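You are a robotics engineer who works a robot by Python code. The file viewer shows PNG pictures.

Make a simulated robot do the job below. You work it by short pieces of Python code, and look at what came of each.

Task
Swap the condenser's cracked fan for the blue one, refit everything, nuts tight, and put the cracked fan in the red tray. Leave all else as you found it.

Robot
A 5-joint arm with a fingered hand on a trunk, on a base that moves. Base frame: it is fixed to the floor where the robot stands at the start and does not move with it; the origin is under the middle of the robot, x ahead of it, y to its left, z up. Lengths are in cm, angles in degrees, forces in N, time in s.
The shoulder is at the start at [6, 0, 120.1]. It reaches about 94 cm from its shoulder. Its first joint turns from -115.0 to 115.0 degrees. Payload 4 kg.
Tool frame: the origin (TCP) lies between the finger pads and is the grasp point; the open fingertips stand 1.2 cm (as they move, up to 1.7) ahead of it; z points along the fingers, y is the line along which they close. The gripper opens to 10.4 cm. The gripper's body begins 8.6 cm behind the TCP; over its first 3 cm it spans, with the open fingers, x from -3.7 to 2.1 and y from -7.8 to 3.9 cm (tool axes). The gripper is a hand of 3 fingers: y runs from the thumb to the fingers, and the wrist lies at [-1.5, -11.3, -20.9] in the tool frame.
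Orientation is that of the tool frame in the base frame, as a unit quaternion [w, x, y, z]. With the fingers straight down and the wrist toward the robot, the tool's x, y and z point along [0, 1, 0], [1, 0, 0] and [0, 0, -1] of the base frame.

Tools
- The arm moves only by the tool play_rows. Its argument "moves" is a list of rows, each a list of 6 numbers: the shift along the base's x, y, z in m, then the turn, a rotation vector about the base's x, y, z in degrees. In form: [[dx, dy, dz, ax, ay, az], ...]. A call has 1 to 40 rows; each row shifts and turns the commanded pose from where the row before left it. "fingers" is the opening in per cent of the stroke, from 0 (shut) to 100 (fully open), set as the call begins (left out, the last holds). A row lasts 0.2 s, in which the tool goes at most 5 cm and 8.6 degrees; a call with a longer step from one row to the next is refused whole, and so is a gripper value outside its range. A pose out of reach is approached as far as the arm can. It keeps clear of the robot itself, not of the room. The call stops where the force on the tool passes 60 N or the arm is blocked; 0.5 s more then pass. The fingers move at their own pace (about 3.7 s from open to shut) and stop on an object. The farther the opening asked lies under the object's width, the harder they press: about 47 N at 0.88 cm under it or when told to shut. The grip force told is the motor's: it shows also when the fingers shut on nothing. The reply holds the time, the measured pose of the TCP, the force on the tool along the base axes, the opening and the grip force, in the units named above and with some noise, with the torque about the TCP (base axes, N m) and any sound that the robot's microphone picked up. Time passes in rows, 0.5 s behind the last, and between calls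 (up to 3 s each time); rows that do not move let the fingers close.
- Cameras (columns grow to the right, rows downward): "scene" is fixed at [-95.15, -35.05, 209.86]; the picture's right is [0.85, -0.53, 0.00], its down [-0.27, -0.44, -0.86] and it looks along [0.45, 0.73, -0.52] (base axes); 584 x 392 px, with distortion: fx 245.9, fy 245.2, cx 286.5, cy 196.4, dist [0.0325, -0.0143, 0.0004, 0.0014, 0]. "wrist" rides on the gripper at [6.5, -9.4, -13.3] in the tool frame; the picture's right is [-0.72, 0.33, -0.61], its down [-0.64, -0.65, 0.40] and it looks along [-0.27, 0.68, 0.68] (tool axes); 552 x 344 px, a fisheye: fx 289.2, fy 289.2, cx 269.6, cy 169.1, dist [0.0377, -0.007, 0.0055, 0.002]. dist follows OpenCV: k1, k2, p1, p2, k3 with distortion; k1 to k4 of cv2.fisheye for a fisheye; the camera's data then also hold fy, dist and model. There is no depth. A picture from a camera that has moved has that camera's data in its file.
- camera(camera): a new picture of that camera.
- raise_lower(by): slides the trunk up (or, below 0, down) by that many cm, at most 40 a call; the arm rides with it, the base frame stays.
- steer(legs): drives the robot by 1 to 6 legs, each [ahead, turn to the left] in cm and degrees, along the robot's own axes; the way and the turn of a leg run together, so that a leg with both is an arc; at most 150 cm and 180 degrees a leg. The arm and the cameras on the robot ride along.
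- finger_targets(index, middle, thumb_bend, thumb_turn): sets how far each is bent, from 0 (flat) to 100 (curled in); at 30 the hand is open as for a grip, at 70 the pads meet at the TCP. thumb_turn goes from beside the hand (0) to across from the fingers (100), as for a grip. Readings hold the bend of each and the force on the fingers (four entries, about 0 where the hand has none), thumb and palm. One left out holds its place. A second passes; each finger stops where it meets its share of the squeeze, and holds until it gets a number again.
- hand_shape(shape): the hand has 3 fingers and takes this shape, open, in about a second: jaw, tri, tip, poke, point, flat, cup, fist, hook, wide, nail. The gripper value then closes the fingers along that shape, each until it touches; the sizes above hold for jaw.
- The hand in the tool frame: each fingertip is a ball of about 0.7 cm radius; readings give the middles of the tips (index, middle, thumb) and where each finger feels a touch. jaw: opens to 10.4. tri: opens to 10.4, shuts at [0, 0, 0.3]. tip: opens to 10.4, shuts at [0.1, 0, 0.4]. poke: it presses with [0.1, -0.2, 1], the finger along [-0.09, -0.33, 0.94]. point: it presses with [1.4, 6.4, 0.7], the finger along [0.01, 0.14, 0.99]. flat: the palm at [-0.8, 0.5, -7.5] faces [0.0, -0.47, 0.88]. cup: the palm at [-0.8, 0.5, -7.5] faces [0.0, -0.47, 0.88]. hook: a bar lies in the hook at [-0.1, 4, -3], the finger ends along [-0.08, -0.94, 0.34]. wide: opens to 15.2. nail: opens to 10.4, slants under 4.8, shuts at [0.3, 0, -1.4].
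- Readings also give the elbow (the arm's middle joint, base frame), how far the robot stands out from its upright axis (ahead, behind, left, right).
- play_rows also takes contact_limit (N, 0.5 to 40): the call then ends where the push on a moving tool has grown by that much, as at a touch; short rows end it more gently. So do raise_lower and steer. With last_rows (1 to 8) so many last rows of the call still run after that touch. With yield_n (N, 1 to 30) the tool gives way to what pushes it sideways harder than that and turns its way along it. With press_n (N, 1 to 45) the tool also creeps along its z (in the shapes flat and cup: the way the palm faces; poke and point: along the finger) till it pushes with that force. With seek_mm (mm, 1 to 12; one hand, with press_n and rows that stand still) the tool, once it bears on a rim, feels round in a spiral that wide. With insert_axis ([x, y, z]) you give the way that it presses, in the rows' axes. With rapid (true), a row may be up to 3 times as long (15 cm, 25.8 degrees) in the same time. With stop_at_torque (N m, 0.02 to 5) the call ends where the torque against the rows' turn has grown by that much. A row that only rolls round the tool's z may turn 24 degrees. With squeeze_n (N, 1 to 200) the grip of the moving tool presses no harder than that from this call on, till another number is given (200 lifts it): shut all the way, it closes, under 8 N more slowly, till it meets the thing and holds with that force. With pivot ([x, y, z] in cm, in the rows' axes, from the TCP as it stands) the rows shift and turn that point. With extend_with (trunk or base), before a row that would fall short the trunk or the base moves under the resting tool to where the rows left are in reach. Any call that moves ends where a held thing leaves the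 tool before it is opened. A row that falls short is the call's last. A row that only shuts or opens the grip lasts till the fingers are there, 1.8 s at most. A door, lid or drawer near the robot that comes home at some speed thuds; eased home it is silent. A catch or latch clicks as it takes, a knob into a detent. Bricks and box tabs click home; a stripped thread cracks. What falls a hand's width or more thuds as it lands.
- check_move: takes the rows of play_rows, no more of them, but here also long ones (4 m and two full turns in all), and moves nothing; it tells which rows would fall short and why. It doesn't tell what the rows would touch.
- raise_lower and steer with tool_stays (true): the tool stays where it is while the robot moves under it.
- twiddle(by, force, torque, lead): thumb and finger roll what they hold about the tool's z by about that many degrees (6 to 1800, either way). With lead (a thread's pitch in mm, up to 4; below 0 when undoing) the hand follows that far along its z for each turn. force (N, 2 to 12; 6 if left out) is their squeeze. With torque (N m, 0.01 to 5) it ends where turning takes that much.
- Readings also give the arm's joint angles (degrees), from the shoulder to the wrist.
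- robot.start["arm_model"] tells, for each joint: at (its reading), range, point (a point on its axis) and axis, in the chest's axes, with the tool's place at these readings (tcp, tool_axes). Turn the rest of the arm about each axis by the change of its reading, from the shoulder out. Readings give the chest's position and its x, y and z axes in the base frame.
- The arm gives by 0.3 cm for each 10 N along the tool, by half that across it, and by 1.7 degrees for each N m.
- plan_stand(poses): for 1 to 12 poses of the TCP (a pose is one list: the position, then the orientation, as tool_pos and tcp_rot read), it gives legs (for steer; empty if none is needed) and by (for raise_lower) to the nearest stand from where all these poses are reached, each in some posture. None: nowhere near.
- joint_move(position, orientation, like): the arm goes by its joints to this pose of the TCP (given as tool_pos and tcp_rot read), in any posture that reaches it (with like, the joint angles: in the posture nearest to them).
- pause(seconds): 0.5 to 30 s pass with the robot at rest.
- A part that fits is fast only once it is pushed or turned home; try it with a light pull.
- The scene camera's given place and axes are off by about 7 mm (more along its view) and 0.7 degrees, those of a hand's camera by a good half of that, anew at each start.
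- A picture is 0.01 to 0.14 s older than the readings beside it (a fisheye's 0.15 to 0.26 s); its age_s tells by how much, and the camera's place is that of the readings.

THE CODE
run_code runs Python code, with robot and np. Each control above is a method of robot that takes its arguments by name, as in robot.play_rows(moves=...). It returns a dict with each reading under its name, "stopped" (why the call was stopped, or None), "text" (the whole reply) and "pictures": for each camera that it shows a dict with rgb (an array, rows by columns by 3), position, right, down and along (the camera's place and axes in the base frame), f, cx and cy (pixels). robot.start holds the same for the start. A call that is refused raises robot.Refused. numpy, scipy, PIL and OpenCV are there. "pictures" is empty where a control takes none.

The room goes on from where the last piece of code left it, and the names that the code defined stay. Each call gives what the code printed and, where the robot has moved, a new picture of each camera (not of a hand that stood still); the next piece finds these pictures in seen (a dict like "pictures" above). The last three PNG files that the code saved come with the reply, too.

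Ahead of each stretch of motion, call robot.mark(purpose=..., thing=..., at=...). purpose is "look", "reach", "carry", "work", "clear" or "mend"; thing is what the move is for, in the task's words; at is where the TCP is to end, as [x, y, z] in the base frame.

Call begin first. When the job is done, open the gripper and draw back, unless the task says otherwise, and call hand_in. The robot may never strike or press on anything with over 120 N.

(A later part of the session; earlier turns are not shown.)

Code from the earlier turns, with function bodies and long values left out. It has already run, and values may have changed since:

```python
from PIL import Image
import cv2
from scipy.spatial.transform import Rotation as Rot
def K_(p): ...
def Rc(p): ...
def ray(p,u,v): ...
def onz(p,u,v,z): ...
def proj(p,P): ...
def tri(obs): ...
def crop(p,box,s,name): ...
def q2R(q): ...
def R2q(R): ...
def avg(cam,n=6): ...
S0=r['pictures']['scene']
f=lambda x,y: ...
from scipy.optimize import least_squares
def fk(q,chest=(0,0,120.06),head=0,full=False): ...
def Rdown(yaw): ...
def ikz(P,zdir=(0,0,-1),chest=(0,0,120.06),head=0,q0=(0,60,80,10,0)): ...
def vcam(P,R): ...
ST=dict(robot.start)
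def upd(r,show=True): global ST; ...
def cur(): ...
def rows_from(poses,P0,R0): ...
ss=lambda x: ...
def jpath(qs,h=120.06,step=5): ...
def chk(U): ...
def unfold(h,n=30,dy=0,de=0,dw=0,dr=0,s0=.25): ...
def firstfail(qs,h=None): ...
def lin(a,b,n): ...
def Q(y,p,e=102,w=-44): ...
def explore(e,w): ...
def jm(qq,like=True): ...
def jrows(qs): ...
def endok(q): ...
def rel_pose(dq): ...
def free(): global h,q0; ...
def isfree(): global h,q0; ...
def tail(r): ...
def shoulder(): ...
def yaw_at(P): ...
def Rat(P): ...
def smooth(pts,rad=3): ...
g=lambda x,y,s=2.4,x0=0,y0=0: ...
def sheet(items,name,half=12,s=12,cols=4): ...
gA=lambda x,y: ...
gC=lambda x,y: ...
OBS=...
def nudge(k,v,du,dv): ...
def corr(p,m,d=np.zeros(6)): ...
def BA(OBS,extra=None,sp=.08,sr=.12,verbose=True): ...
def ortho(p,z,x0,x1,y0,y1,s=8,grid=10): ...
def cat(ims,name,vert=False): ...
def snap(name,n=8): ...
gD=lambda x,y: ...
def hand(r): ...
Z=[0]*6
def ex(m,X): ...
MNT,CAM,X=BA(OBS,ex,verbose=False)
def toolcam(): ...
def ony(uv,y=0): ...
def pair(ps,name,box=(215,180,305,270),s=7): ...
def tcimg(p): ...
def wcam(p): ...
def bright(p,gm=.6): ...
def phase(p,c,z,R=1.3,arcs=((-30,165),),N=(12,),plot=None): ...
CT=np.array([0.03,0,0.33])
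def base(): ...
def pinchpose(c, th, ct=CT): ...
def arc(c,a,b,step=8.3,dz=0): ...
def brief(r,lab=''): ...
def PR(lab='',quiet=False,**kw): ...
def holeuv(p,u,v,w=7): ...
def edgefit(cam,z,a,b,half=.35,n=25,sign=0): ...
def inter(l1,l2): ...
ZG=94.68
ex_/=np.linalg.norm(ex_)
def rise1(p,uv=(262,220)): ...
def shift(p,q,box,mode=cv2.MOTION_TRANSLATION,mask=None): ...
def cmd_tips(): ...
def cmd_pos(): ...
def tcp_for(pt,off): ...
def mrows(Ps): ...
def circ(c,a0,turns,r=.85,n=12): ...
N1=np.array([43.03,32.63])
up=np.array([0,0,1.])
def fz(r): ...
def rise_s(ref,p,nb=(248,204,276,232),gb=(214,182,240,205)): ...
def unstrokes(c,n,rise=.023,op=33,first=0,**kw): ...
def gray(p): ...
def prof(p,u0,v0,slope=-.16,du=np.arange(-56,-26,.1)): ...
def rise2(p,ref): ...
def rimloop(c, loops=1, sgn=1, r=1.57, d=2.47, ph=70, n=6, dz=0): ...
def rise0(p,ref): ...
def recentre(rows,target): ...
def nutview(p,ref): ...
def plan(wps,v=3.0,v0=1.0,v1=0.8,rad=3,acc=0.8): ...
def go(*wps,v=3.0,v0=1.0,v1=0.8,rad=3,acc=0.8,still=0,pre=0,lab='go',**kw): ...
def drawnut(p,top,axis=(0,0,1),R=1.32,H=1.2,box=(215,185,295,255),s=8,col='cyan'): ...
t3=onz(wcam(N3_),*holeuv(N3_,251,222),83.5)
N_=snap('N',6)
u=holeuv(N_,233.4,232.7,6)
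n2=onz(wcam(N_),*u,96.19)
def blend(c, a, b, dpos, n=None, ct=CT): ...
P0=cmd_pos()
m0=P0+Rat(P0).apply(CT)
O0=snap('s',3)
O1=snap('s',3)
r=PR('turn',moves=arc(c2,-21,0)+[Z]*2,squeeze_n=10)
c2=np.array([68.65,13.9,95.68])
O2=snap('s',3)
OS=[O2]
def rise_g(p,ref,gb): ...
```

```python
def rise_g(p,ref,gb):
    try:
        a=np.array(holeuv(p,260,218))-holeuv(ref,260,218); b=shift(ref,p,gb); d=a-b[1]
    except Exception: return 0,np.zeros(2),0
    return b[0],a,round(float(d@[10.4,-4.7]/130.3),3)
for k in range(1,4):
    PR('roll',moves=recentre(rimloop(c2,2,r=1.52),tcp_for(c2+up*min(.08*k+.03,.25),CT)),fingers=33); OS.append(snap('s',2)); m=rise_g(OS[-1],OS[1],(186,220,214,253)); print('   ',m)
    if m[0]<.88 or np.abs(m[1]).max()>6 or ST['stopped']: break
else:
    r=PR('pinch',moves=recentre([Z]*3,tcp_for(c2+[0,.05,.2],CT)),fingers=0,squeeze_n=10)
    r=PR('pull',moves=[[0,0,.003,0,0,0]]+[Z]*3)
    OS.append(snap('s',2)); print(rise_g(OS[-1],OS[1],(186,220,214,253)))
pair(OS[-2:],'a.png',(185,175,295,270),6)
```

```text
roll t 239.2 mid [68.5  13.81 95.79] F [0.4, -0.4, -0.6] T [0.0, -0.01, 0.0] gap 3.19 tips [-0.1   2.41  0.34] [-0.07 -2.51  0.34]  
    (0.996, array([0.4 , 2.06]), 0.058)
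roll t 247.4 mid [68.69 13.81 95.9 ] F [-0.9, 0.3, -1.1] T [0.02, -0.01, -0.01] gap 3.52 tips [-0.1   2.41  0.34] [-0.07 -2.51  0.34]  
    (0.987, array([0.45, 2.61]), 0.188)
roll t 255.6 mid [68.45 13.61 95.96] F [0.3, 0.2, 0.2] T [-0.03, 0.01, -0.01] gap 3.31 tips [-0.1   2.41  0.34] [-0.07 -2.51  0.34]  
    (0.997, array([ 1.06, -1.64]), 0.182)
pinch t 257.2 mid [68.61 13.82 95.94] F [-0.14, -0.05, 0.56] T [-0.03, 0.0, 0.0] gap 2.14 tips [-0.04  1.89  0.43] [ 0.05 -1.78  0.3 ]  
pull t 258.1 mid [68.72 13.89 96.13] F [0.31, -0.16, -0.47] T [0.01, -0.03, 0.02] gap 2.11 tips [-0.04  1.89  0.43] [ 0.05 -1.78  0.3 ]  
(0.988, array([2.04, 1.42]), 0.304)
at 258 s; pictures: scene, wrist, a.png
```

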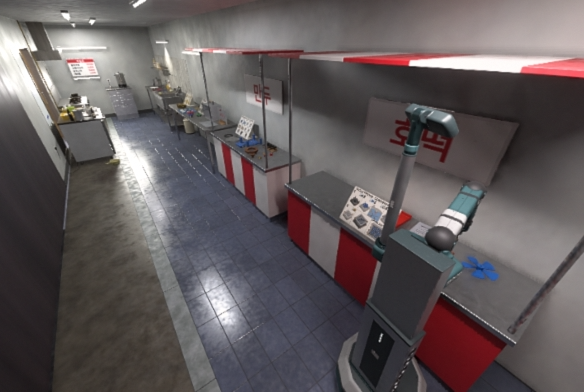

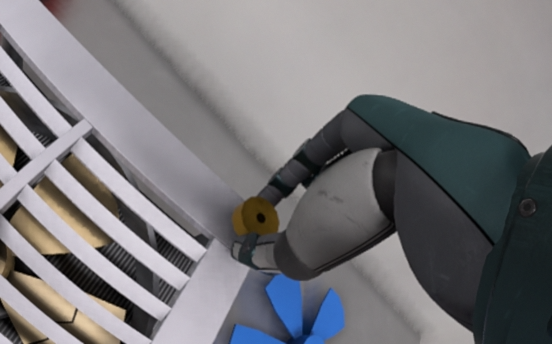

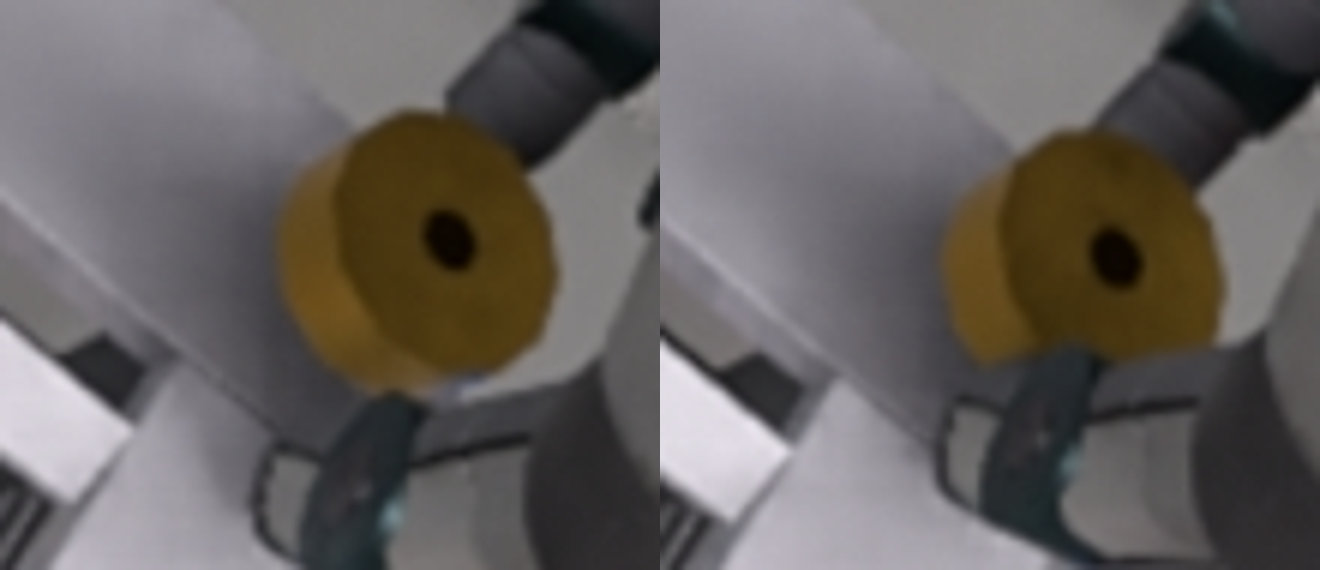

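```python
robot.mark(purpose='carry',thing='far grille nut',at=[39.7,-2.6,83.2])
P0=cmd_pos(); print(P0); STUD2_CMD=P0.copy()
r=go(P0+[0,0,2.6],v=.8,v0=.3,acc=.3,still=2)
L2=snap('L2',4)
if fz(r)>-2 and r['finger_gap']>1.8:
    go((56,5,100),(39.7,-2.6,93),(39.7,-2.6,84.0),v=4,rad=6,v1=.5)
    r=go((39.7,-2.6,82.8),v=.2,v0=.2,v1=.2,contact_limit=2.5); hand(r)
    M2=snap('M2',3); pair([L2,M2],'a.png',(190,175,295,265),6)
```

```text
[68.65 13.85 96.53]
go t 259.4 mid [68.66 13.9  98.68] F [-0.12, -0.22, -0.67] T [-0.03, -0.02, 0.01] gap 2.11 tips [-0.04  1.89  0.43] [ 0.05 -1.78  0.3 ]  
   ['mean force: [-0.12, -0.22, -0.67]', 'touch: [[0.1, 1.4, 0.41], -, [-0.08, -1.28, 0.27]]', 'joint angles: [-11.2, 60.4, 0.0, 88.9, 0.0, -6.5, 0.1]', 'stops so far: 1']
go t 262.7 mid [39.81 -2.48 83.6 ] F [-0.5, -0.3, -0.7] T [0.0, 0.0, 0.0] gap 2.0 tips [-0.01  1.96  0.64] [ 0.05 -1.78  0.3 ]  
   ['touch: [[0.2, 1.39, 0.33], -, [-0.12, -1.28, 0.37]]', 'joint angles: [6.8, 77.7, 0.0, 127.2, 0.0, -62.1, 0.0]', 'stops so far: 1']
go t 264.4 mid [39.81 -2.6  82.93] F [0.0, -0.3, 1.0] T [0.01, -0.01, 0.02] gap 2.24 tips [-0.05  1.93  0.33] [ 0.05 -1.78  0.3 ] stopped in row 6: the force on the tool changed by as much as was asked; the commanded pose now lies on the row's line, as far along as the tool got 
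   ['touch: [[0.14, 1.43, 0.35], -, [-0.11, -1.31, 0.26]]', 'joint angles: [7.0, 79.1, 0.0, 126.0, 0.0, -62.3, -0.1]', 'stops so far: 1', "stopped in row 6: the force on the tool changed by as much as was asked; the commanded pose now lies on the row's line, as far along as the tool got"]
   tips [-0.05, 1.93, 0.33] [0.05, -1.78, 0.3] ff [4.5, 0.1, 0.0, 0.0, 4.1, 0.0] Ftool [-0.3   0.04 -1.  ]
at 264 s; pictures: scene, wrist, a.png
```

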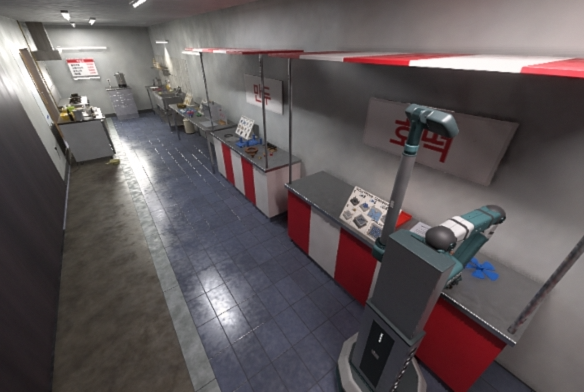

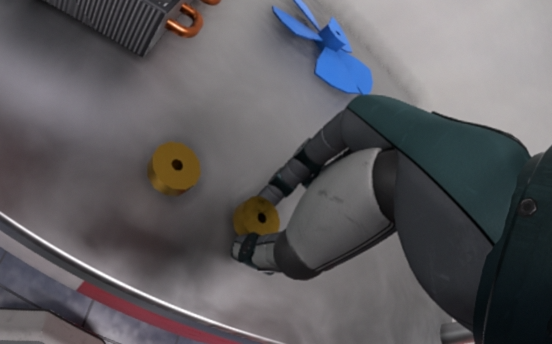

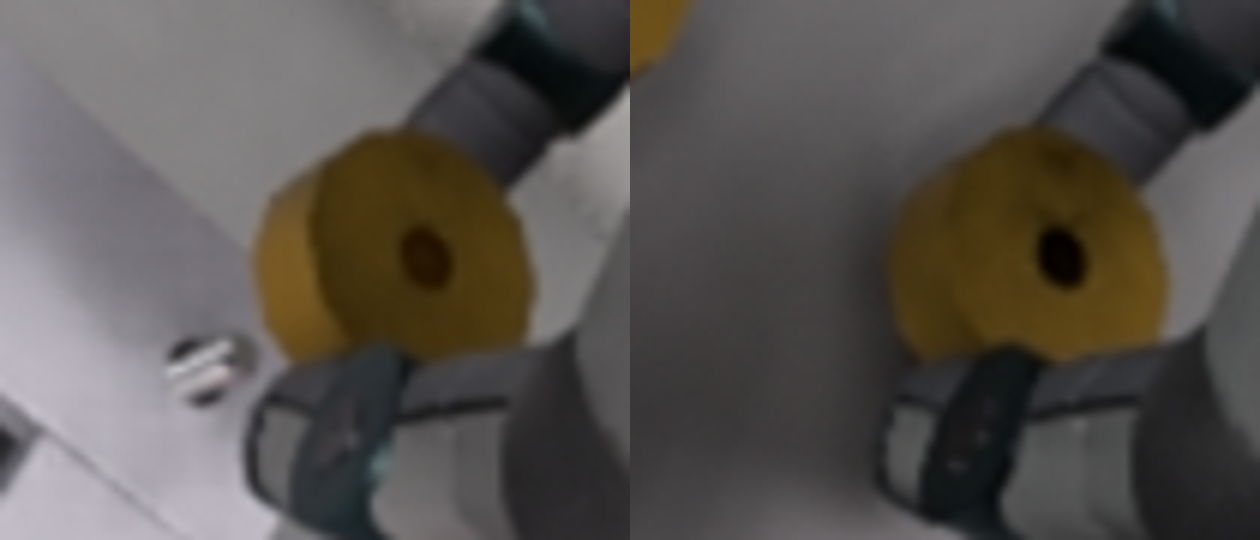

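```python
robot.mark(purpose='clear',thing='far grille nut',at=[39.7,-2.6,86])
PR('open',moves=[Z]*2,fingers=44); M3=snap('M3',4); PK2=cmd_pos(); print(PK2)
SP2=onz(wcam(M3),*holeuv(M3,261,218),83.5)[:2]; print(SP2,onz(wcam(M3),*holeuv(M3,177,164,8),83.5))
robot.mark(purpose='reach',thing='grille knob',at=[55.8,23.3,97])
go((39.7,-2.6,102.5),(55.8,23.3,103),(55.8,23.3,101),v=4,v0=.6,rad=7,fingers=60)
if not ST['stopped']:
    r=upd(robot.hand_shape(shape='tri')); print(r['fingertips'])
    KN=snap('KN',6)
    cat([Image.fromarray(bright(KN)['rgb']).crop((170,170,310,300)).resize((840,780),Image.BICUBIC),Image.fromarray(bright(M3)['rgb']).crop((410,290,490,344)).resize((480,324),Image.BICUBIC)],'a.png')
# scene camera correction
pts=[(X['BL'],f(600,367)),(X['FR'],f(695,513)),(X['n1'],f(544,422)),(np.array([68.6,13.9,96.2]),f(743,430)),(X['knob'],f(644,422)),(X['fan'],f(843,547)),(X['foot'],f(507,424))]
s=least_squares(lambda m:np.r_[m/.7,np.concatenate([(proj(corr(S0,m),P)[0]-uv)/.5 for P,uv in pts])],np.zeros(6)); print(s.x,s.fun[6:]*.5)
SC=corr(S0,s.x); SCM=s.x
print('pole foot',onz(SC,*f(965,800),82),'corner',onz(SC,*f(985,853),82),'back',onz(SC,*f(1090,615),82))
```

```text
open t 265.8 mid [39.66 -2.57 82.83] F [-0.21, 0.26, 0.06] T [0.04, 0.01, 0.03] gap 4.54 tips [0.04 2.96 0.43] [-0.02 -3.11  0.34]  
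[39.76 -2.61 83.22]
[39.77 -2.45] [39.51  3.26 83.5 ]
go t 269.4 mid [ 55.74  23.27 100.67] F [0.1, -0.2, 0.0] T [0.02, 0.01, -0.01] gap 6.13 tips [-0.04  3.76  0.48] [-0.03 -3.89  0.34]  
   ['joint angles: [-23.5, 49.6, 0.0, 111.2, 0.0, -17.9, 0.0]', 'stops so far: 1']
t 270.3 pos [55.75, 23.32, 101.1] F [-0.3, 0.2, -0.8] T [-0.01, 0.01, -0.02] gap 9.47 g 0.0 stop None
[[0.84, 5.86, 0.24], [-1.02, 5.59, 0.38], [0.03, -5.79, 0.21]]
[ 0.04  0.39  0.58 -1.07 -0.18 -0.  ] [-0.14  0.19 -0.99  0.2   0.51 -0.02 -0.15  0.49  0.24 -0.16  0.16 -0.83  0.54  0.35]
pole foot [ 41.46 -33.42  82.  ] corner [ 35.75 -37.71  82.  ] back [ 91.5  -30.39  82.  ]
at 270 s; pictures: scene, wrist, a.png
```

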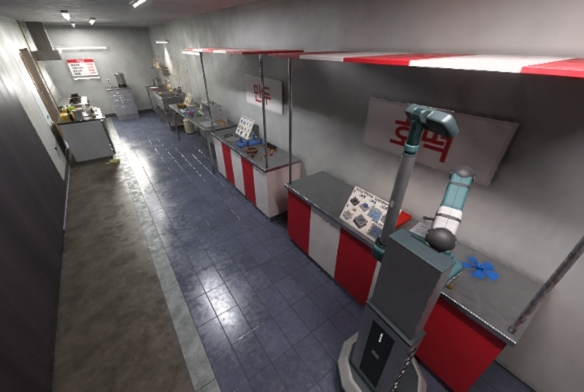

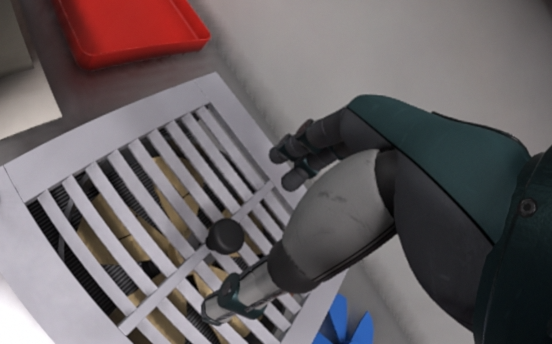

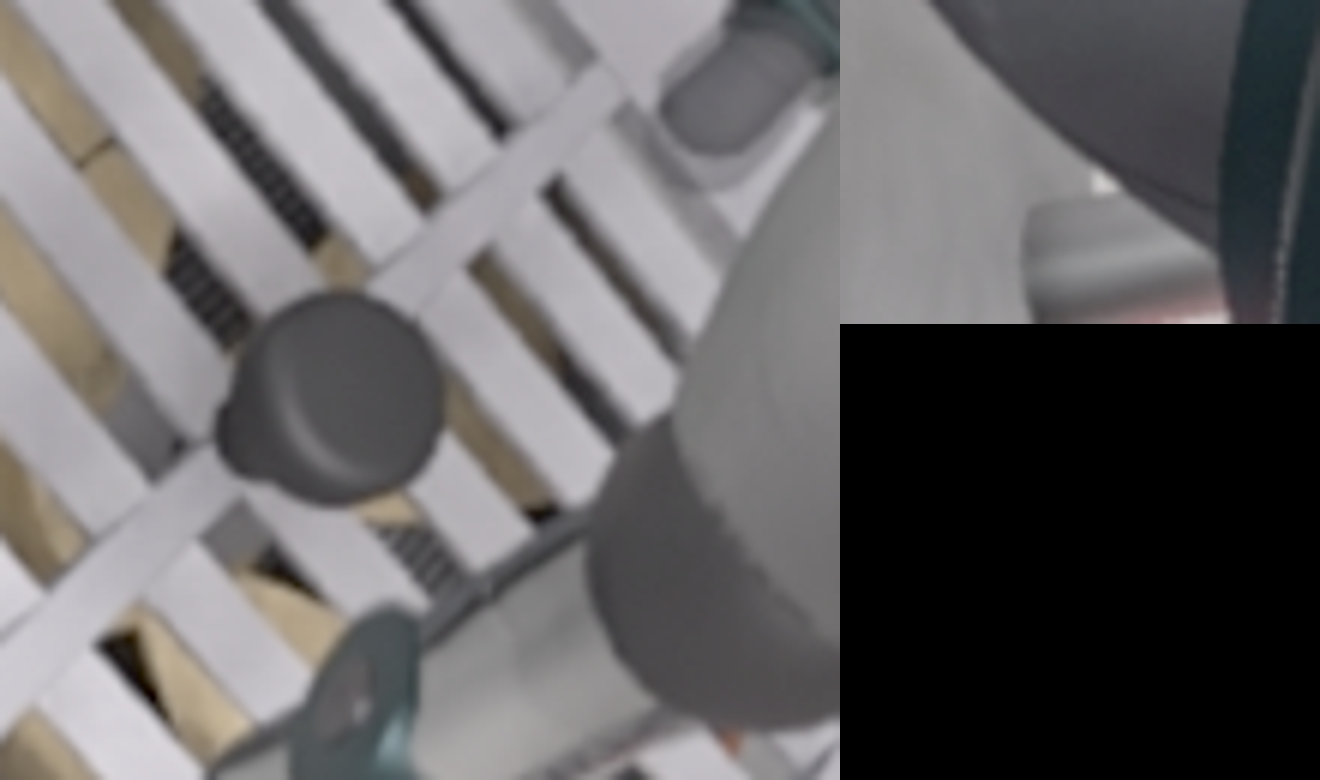

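```python
cm=wcam(M3); print('pole near edge',onz(cm,440,334,82),onz(cm,442.5,323.5,82),'cam',cm['position'])
print(tri([(cm,442,334.5),(SC,*f(965,803))]))
print('fan',onz(wcam(O1),375.5,298.5,85.57),tri([(wcam(O1),*holeuv(O1,375.5,298.5,5)),(wcam(M3),335,34),(CAM['A'],*OBS['fan']['A'])]))
ck=wcam(KN); kt=onz(ck,*g(362,388,6,170,170),97.36); print('knob',kt)
cat([drawnut(KN,kt,R=1.25,H=1.3,box=(195,205,265,270)),Image.fromarray(bright(M3,.8)['rgb']).crop((265,0,380,100)).resize((690,600),Image.BICUBIC)],'a.png')
```

```text
pole near edge [ 39.87 -32.71  82.  ] [ 41.46 -33.64  82.  ] cam [31.13  4.71 96.11]
(array([ 40.2 , -33.56,  82.24]), [array([ 2. , -2.1]), array([-0.6,  0.5])])
fan [70.51 -4.44 85.57] (array([70.93, -4.83, 84.62]), [array([-2.7, -1.3]), array([ 2.8, -0.2]), array([-0.7,  0.9])])
knob [55.93 23.27 97.36]
at 270 s; pictures: a.png
```

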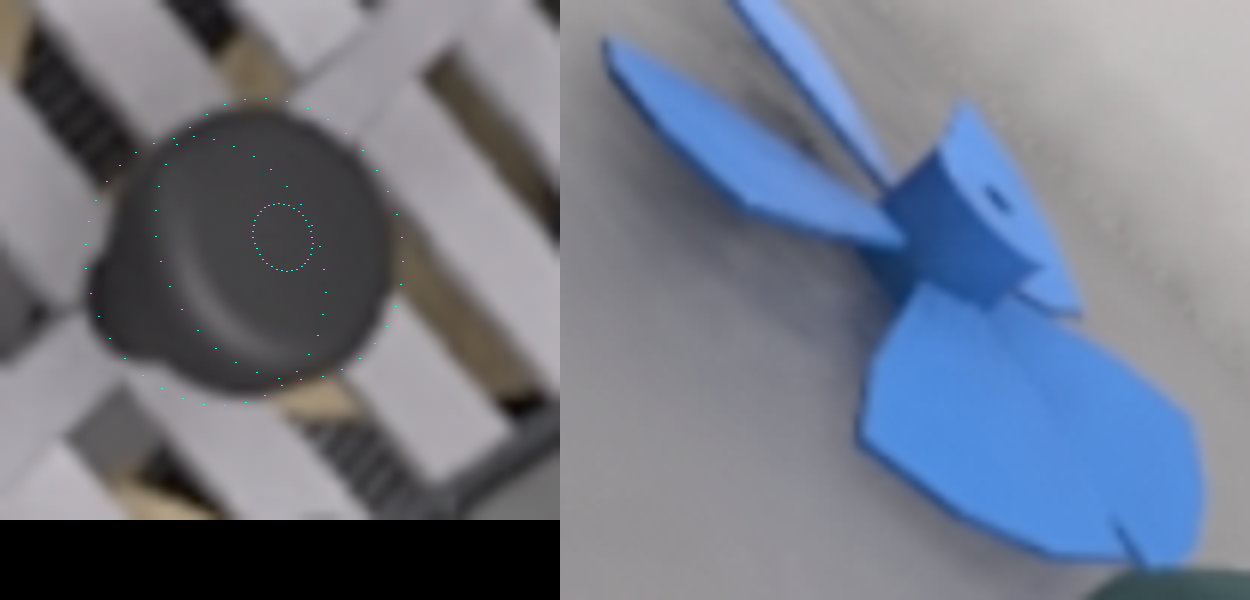

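```python
def sqd(c,ang,p,half=13.1):
    d=Rot.from_euler('z',-ang,degrees=True).apply([p[0]-c[0],p[1]-c[1],0])[:2]; q=np.abs(d)-half
    return np.linalg.norm(np.maximum(q,0))+min(q.max(),0)
best=[]
for x in np.arange(46,64,.5):
  for y in np.arange(-28,-12,.5):
    ang=8.8+yaw_at((x,y))-23.5
    cl=[sqd((x,y),ang,(40.2,-34.1))-1.5,sqd((x,y),ang,(70.5,-4.5))-9.8,sqd((x,y),ang,(39.8,-2.5))-4]
    best.append((round(min(cl),2),x,y,np.round(cl,1).tolist()))
print(sorted(best)[::-1][:8]); print([b for b in sorted(best)[::-1] if b[2]>-23][:4])
go((55.88,23.32,98.5),(55.88,23.32,97.15),v=.5,v0=.3,v1=.4,fingers=36,still=3)
KA=snap('s',3)
r=PR('grip',moves=[Z]*4,fingers=0,squeeze_n=25); tail(r); print(r['fingertips'],r['finger forces'])
KB=snap('KB',6); pair([KA,KB],'a.png',(200,175,305,265),6); print(cmd_pos())
```

```text
[(np.float64(2.37), np.float64(51.0), np.float64(-21.0), [2.4, 2.4, 3.5]), (np.float64(2.34), np.float64(57.5), np.float64(-27.0), [2.5, 2.3, 12.6]), (np.float64(2.34), np.float64(57.0), np.float64(-26.5), [2.5, 2.3, 11.9]), (np.float64(2.34), np.float64(56.5), np.float64(-26.0), [2.5, 2.3, 11.2]), (np.float64(2.33), np.float64(58.0), np.float64(-27.5), [2.5, 2.3, 13.4]), (np.float64(2.33), np.float64(56.0), np.float64(-25.5), [2.5, 2.3, 10.5]), (np.float64(2.32), np.float64(58.5), np.float64(-28.0), [2.5, 2.3, 14.1]), (np.float64(2.32), np.float64(55.5), np.float64(-25.0), [2.5, 2.3, 9.7])]
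[(np.float64(2.37), np.float64(51.0), np.float64(-21.0), [2.4, 2.4, 3.5]), (np.float64(2.32), np.float64(51.5), np.float64(-21.5), [2.3, 2.4, 4.3]), (np.float64(2.31), np.float64(50.5), np.float64(-20.5), [2.4, 2.3, 2.8]), (np.float64(2.29), np.float64(52.0), np.float64(-22.0), [2.3, 2.5, 5.0])]
go t 274.6 mid [55.75 23.79 96.75] F [0.36, -0.23, 0.21] T [0.0, 0.0, 0.03] gap 3.73 tips [0.9  2.5  0.37] [ 0.   -2.65  0.31]  
   ['mean force: [0.36, -0.23, 0.21]', 'joint angles: [-23.5, 55.9, 0.0, 107.9, 0.0, -21.0, 0.0]', 'stops so far: 1']
grip t 276.6 mid [55.63 23.77 96.75] F [0.13, 0.38, 0.46] T [0.03, -0.02, -0.02] gap 1.48 tips [0.82 1.26 0.43] [ 0.03 -1.63  0.31]  
   ['mean force: [0.13, 0.38, 0.46]', 'touch: [[0.63, 0.9, 0.48], [-0.6, 1.07, 0.35], [-0.09, -1.37, 0.29]]', 'joint angles: [-23.6, 55.9, 0.0, 107.9, 0.0, -21.1, 0.1]', 'stops so far: 1']
[[0.82, 1.26, 0.43], [-0.75, 1.48, 0.33], [0.03, -1.63, 0.31]] [15.5, 15.4, 0.1, 0.0, 23.3, 0.0]
[55.86 23.23 97.16]
at 277 s; pictures: scene, wrist, a.png
```

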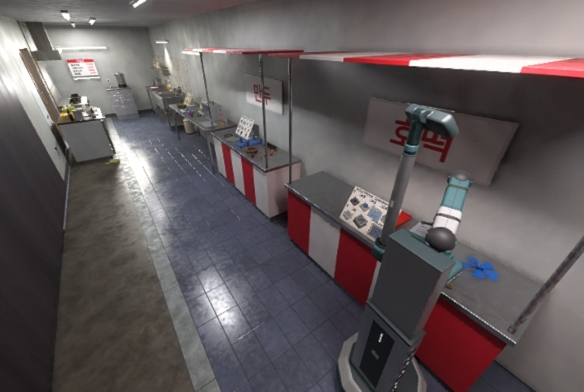

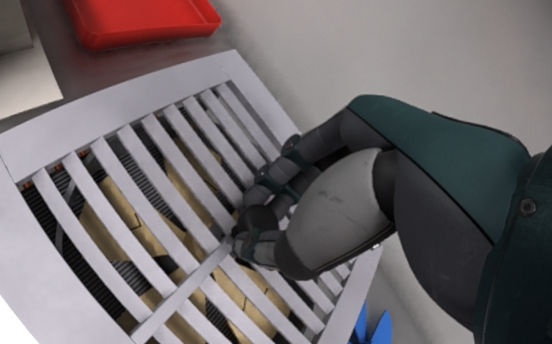

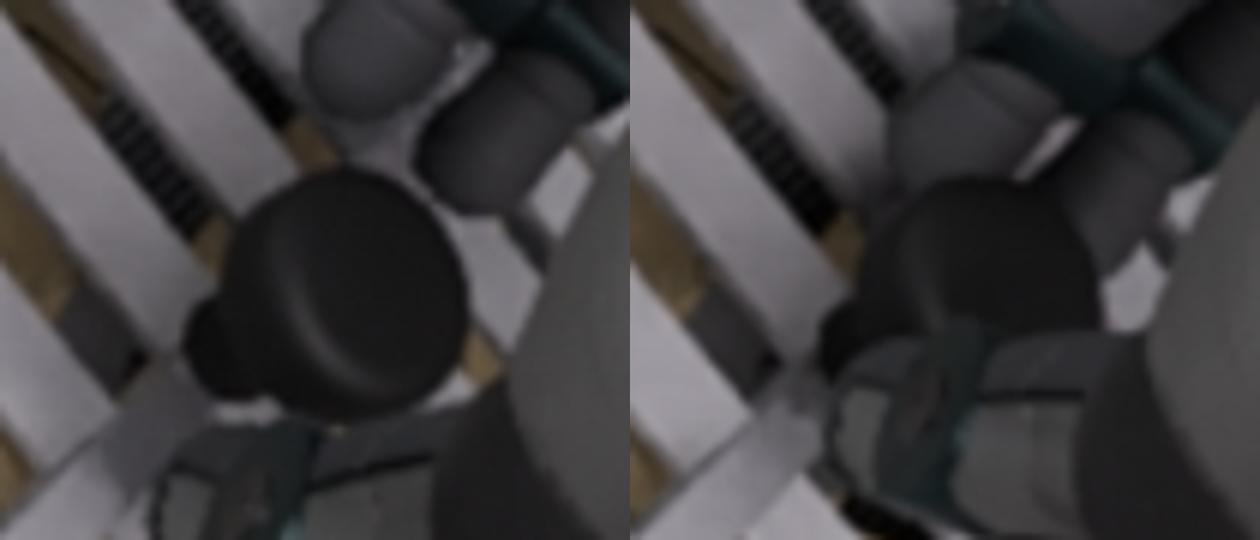

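```python
GP=np.array([53.0,-22.7])
robot.mark(purpose='carry',thing='grille',at=[53,-22.7,85.1])
GK=cmd_pos()
r=go(GK+[0,0,3.5],v=.6,v0=.25,acc=.1,still=3,contact_limit=15)
KC=snap('KC',6); print(r['fingertips'])
cat([Image.fromarray(p['rgb']).crop((0,0,420,344)).resize((840,688),Image.BICUBIC) for p in (KB,KC)],'a.png')
```

```text
go t 279.1 mid [ 55.43  23.79 100.34] F [-0.09, 0.15, -3.21] T [0.0, 0.01, -0.01] gap 1.32 tips [0.93 1.23 0.42] [ 0.18 -1.65  0.28]  
   ['mean force: [-0.09, 0.15, -3.21]', 'touch: [[0.59, 0.76, 0.45], [-0.8, 0.99, 0.51], [0.13, -1.21, 0.43]]', 'joint angles: [-23.5, 50.3, 0.0, 110.8, 0.0, -18.4, 0.0]', 'stops so far: 1']
[[0.93, 1.23, 0.42], [-1.01, 1.41, 0.45], [0.18, -1.65, 0.28]]
at 279 s; pictures: scene, wrist, a.png
```

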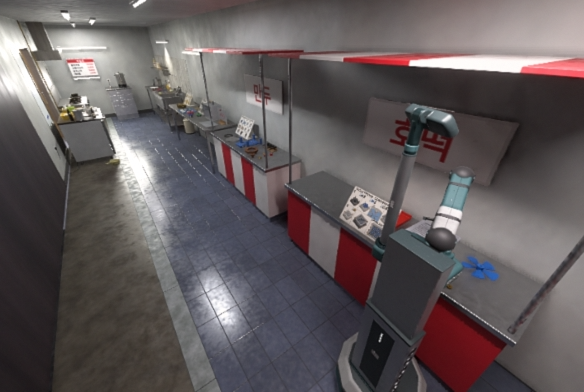

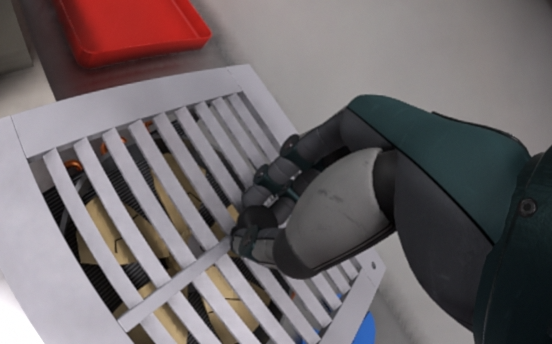

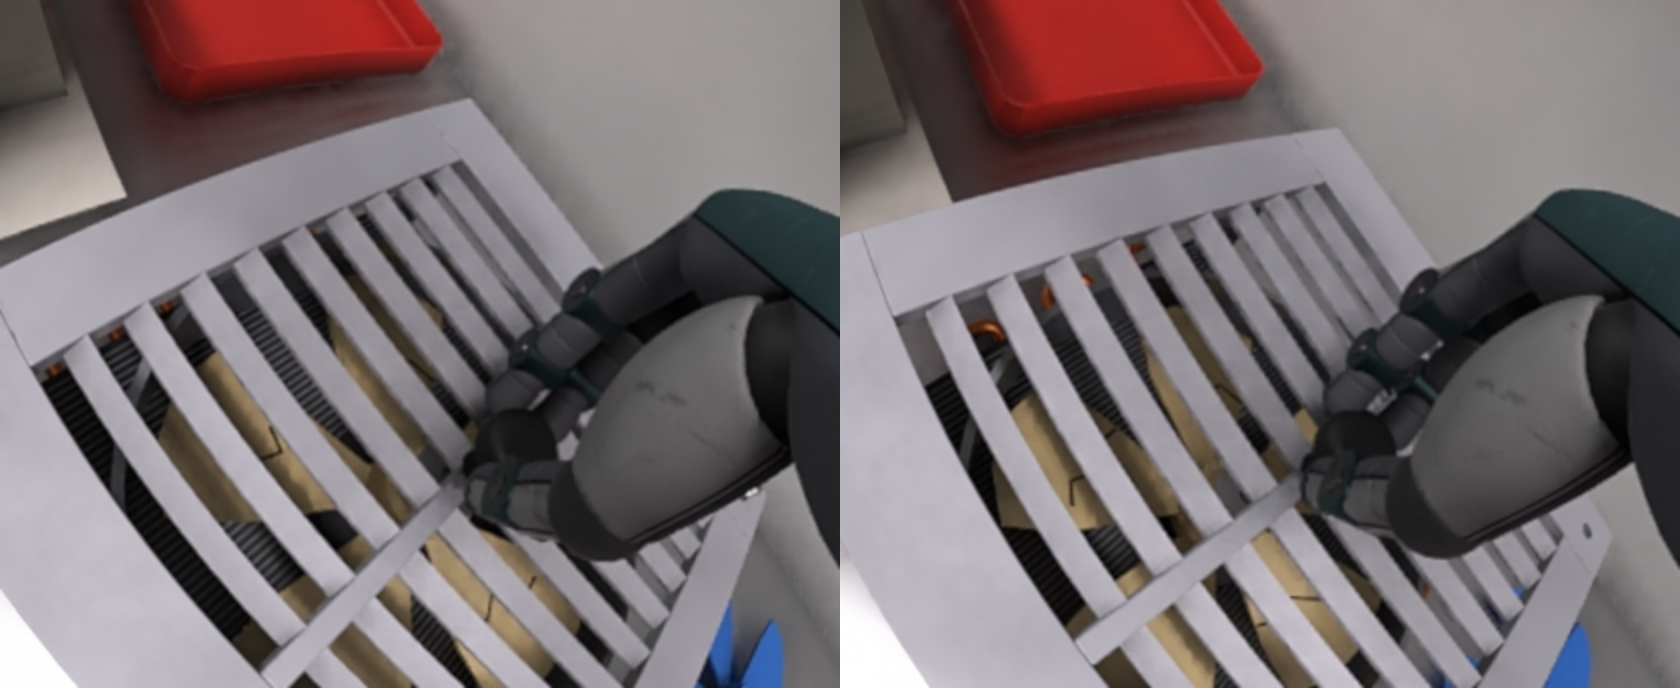

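```python
cb=wcam(KB); g2=lambda x,y:g(x,y,2)
GC=np.r_[(N1+np.array([68.62,13.9]))/2,ZG]; GA=np.degrees(np.arctan2(ex_[1],ex_[0])); RG=Rot.from_euler('z',GA,degrees=True); print(GC,GA)
for nm,uv in [('BL',(470,99)),('iBL',(463,160)),('iFL',(33,370)),('hole',(750,493))]: print(nm,RG.inv().apply(onz(cb,*g2(*uv),ZG)-GC))
for k in ('BL','FR','FL','iBL','n1','n2','knob'): print(k,RG.inv().apply(X[k]-GC))
GM={'BL':(13,13,0),'FL':(-13,13,0),'FR':(-13,-13,0),'BR':(13,-13,0),'iBL':(9.3,9.9,0),'iFL':(-9.3,9.9,0),'h2':(11.2,-11.2,0),'h1':(-11.2,11.2,0),'cap':(0,0,2.15)}
def pnp(cam,obs,c0,a0,prior=None):
    def fn(x):
        R=Rot.from_euler('xyz',x[3:],degrees=True); r=[(proj(cam,R.apply([GM[k] for k in obs])+x[:3])-list(obs.values())).ravel()]
        if prior is not None: r.append((R.apply(GM['cap'])+x[:3]-prior)/.08)
        return np.concatenate(r)
    s=least_squares(fn,np.r_[c0,0,0,a0]); return s.x,s.fun
capw=lambda p:p['tcp']+p['R'].apply([0.03,-.03,.33])
print(*pnp(cb,{'BL':g2(470,99),'iBL':g2(463,160),'iFL':g2(33,370),'h2':g2(750,493)},GC,GA,capw(KB)))
print(*pnp(wcam(KC),{'BL':g2(499,128),'iBL':g2(487,183),'iFL':g2(53,318),'h2':g2(747,530),'BR':g2(773,537)},GC,GA,capw(KC)))
cat([ortho(cb,ZG,40,73,7,40,s=20,grid=5),ortho(wcam(KC),ZG+3.5,40,73,7,40,s=20,grid=5)],'a.png')
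```

```text
[55.83 23.27 94.68] 8.785553483092997
BL [12.6  12.62  0.  ]
iBL [9.19 9.73 0.  ]
iFL [-9.12  9.69  0.  ]
hole [ 11.77 -11.63   0.  ]
BL [12.89 12.92 -0.  ]
FR [-13.01 -13.1   -0.01]
FL [-13.02  12.92   0.  ]
iBL [9.14 9.91 0.  ]
n1 [-11.23  11.17   1.51]
n2 [ 11.26 -11.16   1.52]
knob [0.01 0.07 2.68]
[55.99 23.29 94.58 -2.03 -0.7   8.43] [-0.02 -0.46 -0.48  0.48 -0.45 -0.67  0.68 -0.47  0.21 -1.35 -0.73]
[55.8  23.11 98.08 -2.22  1.58  1.75] [-0.74 -0.79 -0.74 -0.13 -0.63 -1.25  0.97  0.73  0.69 -0.41  0.73 -2.31 -1.66]
at 279 s; pictures: a.png
```

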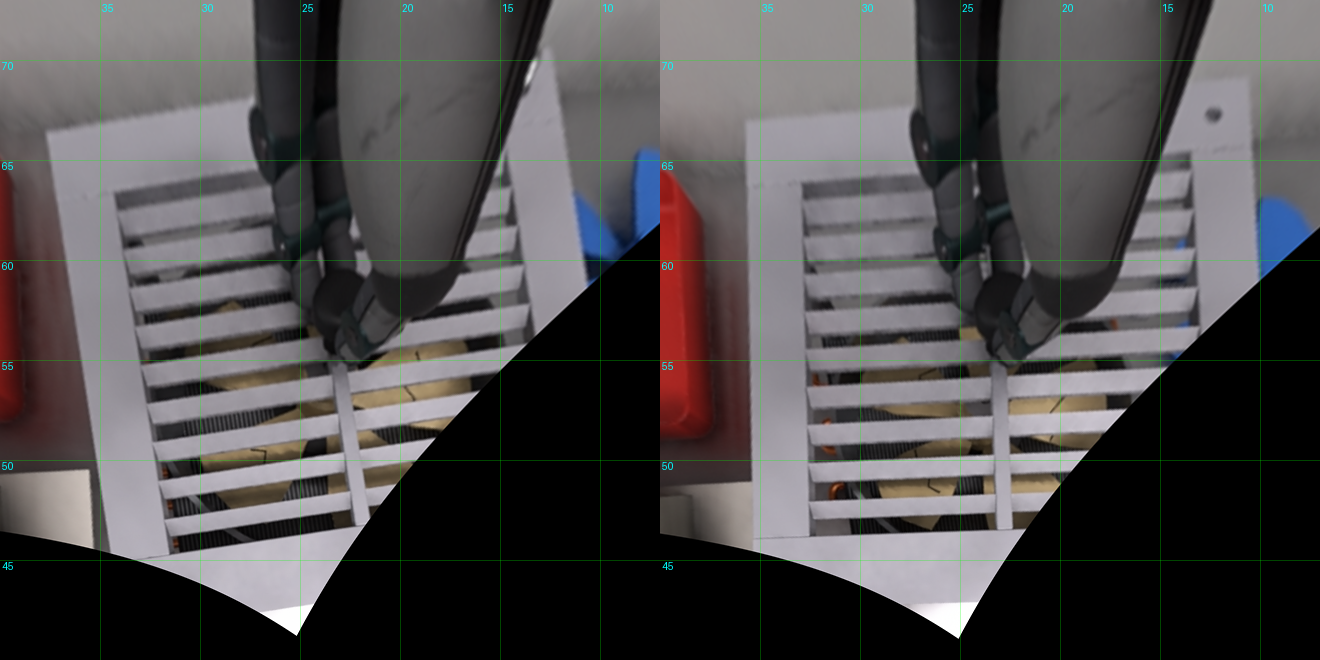

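```python
GP=np.array([52.5,-22.3])
for P in smooth([GK+[0,0,3.5],(60,-3,100.6),(GP[0],GP[1],97)],10)[3:].tolist()+[(54.5,-17,0),(53.5,-20,0)]:
    ang=1.8+yaw_at(P)-23.5; print(np.round(P,1),round(sqd(P,ang,(40.2,-34.1))-1.5,1),round(sqd(P,ang,(70.5,-4.5))-9.8,1))
r=go((60,-3,100.6),(GP[0],GP[1],97),(GP[0],GP[1],90),v=2.6,v0=.5,acc=.35,v1=.5,rad=8,still=2)
KD=snap('KD',6); crop(KD,(0,0,552,344),2.4,'a.png'); crop(seen['scene'],(420,230,550,350),7,'b.png')
```

```text
[ 58.9   2.  100.5] 25.8 -9.7
[ 58.9  -0.4 100.4] 23.7 -10.6
[ 58.7  -2.8 100.2] 21.6 -11.6
[58.4 -5.2 99.9] 19.5 -12.6
[57.9 -7.5 99.6] 17.3 -13.7
[57.2 -9.9 99.3] 15.0 -11.0
[ 56.4 -12.2  98.9] 12.7 -8.3
[ 52.5 -22.3  97. ] 2.4 2.4
[ 54.5 -17.    0. ] 7.7 -2.9
[ 53.5 -20.    0. ] 4.8 0.1
go t 284.8 mid [ 52.59 -21.66  89.59] F [0.14, 0.2, -3.41] T [0.05, 0.01, 0.0] gap 1.36 tips [0.92 1.1  0.5 ] [ 0.11 -1.69  0.18]  
   ['mean force: [0.14, 0.2, -3.41]', 'touch: [[0.52, 0.76, 0.34], [-0.69, 1.13, 0.39], [-0.06, -1.11, 0.29]]', 'joint angles: [27.2, 65.5, 0.0, 108.0, 0.0, -30.8, -0.1]', 'stops so far: 1']
at 285 s; pictures: scene, wrist, a.png, b.png
```

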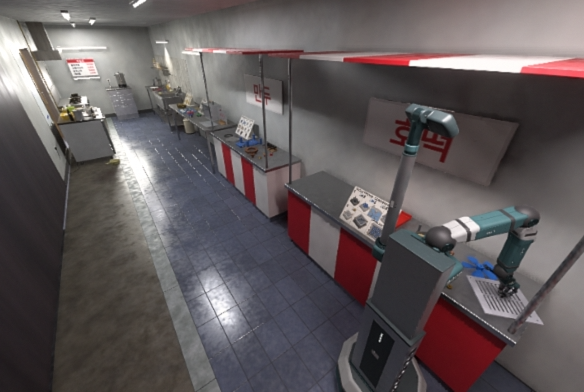

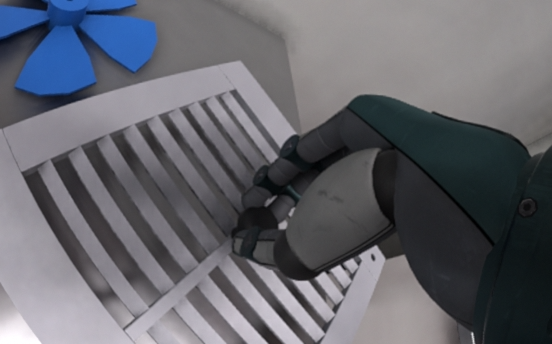

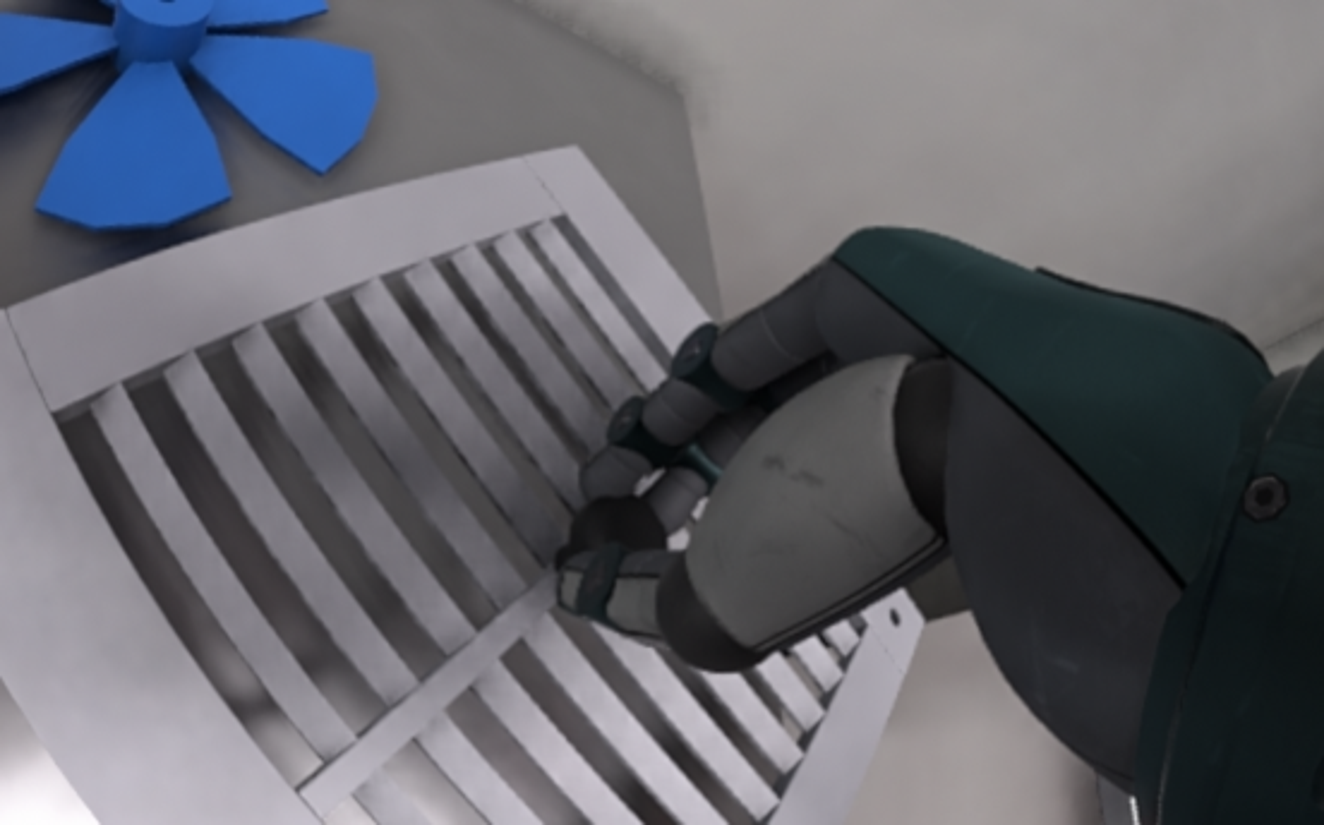

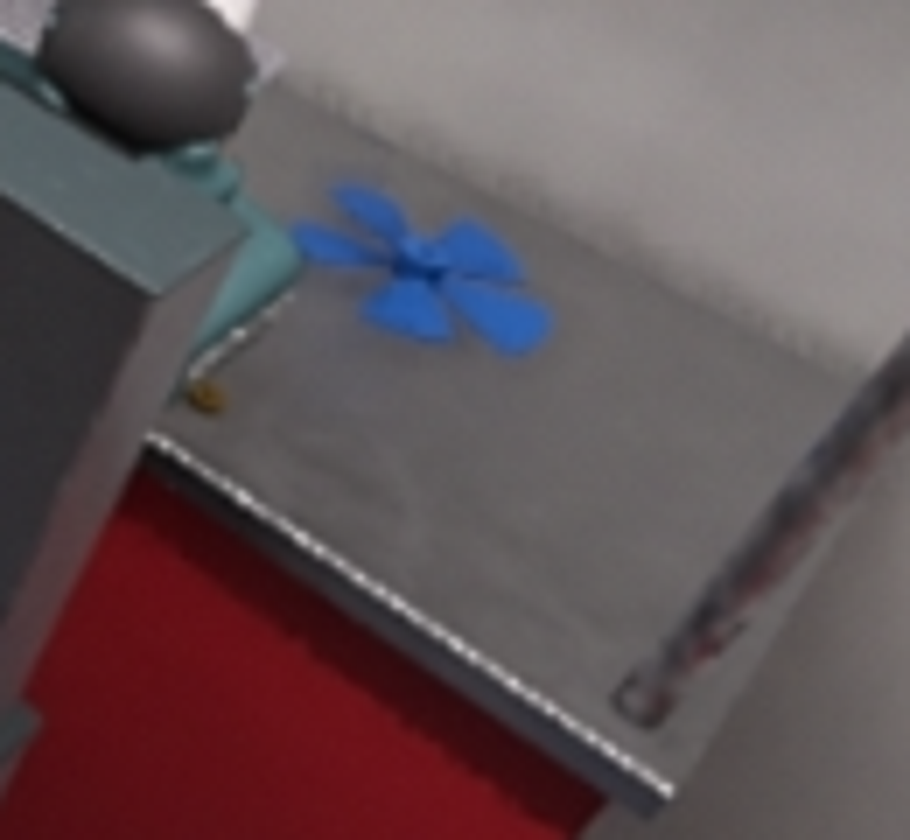

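```python
GM.update(iBL=(9.2,9.9,0),iFL=(-9.2,9.9,0))
cd=wcam(KD)
x,res=pnp(cd,{'BL':g(578,145),'iBL':g(567,214),'iFL':g(53,413),'h2':g(895,616),'BR':g(926,620)},[*GP,87.5],-49,capw(KD)); print(x,res)
cl=[sqd(x[:2],x[5],onz(cd,*g(*a),83)) for a in[(97,228),(165,228),(322,175)]]; print(cl,sqd(x[:2],x[5],(40.2,-34.1))-1.5)
if min(cl)>1:
    r=go((GP[0],GP[1],84.6),v=.5,v0=.5,v1=.15,acc=.05,contact_limit=5)
    KE=snap('KE',4)
```

```text
[ 52.37 -22.41  87.34  -2.5    1.65 -45.5 ] [-0.87 -1.13 -1.52 -0.32 -0.16 -1.28  1.09  0.42  0.7   0.27 -1.61 -2.24 -1.44]
[np.float64(3.660473092251342), np.float64(2.8331539678939635), np.float64(3.1294009172065724)] 2.2722940052254206
go t 287.8 mid [ 52.6  -21.62  85.01] F [0.0, -0.5, -0.6] T [0.0, -0.06, 0.03] gap 1.3 tips [0.9  0.98 0.36] [-0.03 -1.63  0.36] stopped in row 12: the force on the tool changed by as much as was asked; the commanded pose now lies on the row's line, as far along as the tool got 
   ['touch: [[0.59, 0.7, 0.45], [-0.89, 1.0, 0.36], [-0.06, -1.22, 0.42]]', 'joint angles: [27.1, 73.1, 0.0, 102.3, 0.0, -32.8, 0.0]', 'stops so far: 1', "stopped in row 12: the force on the tool changed by as much as was asked; the commanded pose now lies on the row's line, as far along as the tool got"]
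at 288 s; pictures: scene, wrist
```

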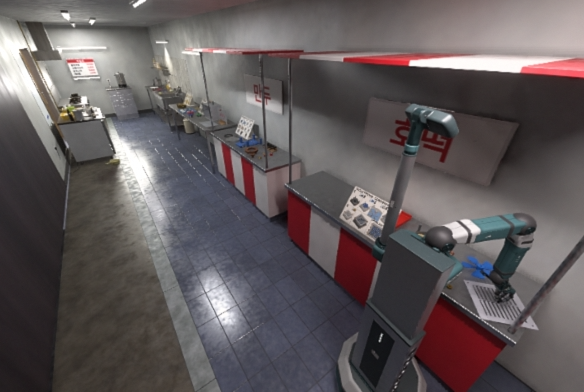

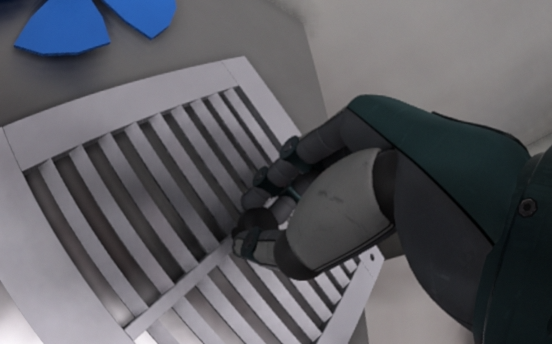

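```python
robot.mark(purpose='clear',thing='grille',at=[52.5,-22.3,90])
PR('open',moves=[Z]*2,fingers=45); KF=snap('KF',6); PKG=cmd_pos(); print(PKG)
robot.mark(purpose='reach',thing='hub nut',at=[55.8,23.3,94])
r=go((GP[0],GP[1],94),(57,-3,101),(56,13,101),v=4,v0=.6,rad=5,fingers=80)
if not r['stopped']:
    r=upd(robot.hand_shape(shape='tip'))
    Q1=snap('Q1',6); crop(Q1,(0,0,360,344),3.2,'a.png')
```

```text
open t 289.2 mid [ 52.58 -21.82  85.1 ] F [0.43, 0.04, -0.05] T [0.01, -0.01, 0.0] gap 4.76 tips [0.88 3.01 0.41] [-0.05 -3.17  0.32]  
[ 52.53 -22.29  85.54]
go t 292.6 mid [ 55.74  13.41 100.63] F [-0.8, -0.2, -0.5] T [0.0, 0.04, 0.0] gap 8.18 tips [0.91 4.96 0.45] [ 0.02 -5.03  0.29]  
   ['joint angles: [-13.0, 47.6, 0.0, 117.6, 0.0, -22.4, -0.1]', 'stops so far: 1']
t 293.5 pos [55.88, 13.04, 100.92] F [-0.2, -0.5, -0.5] T [-0.01, -0.01, -0.03] gap 9.69 g 0.0 stop None
at 294 s; pictures: scene, wrist, a.png
```

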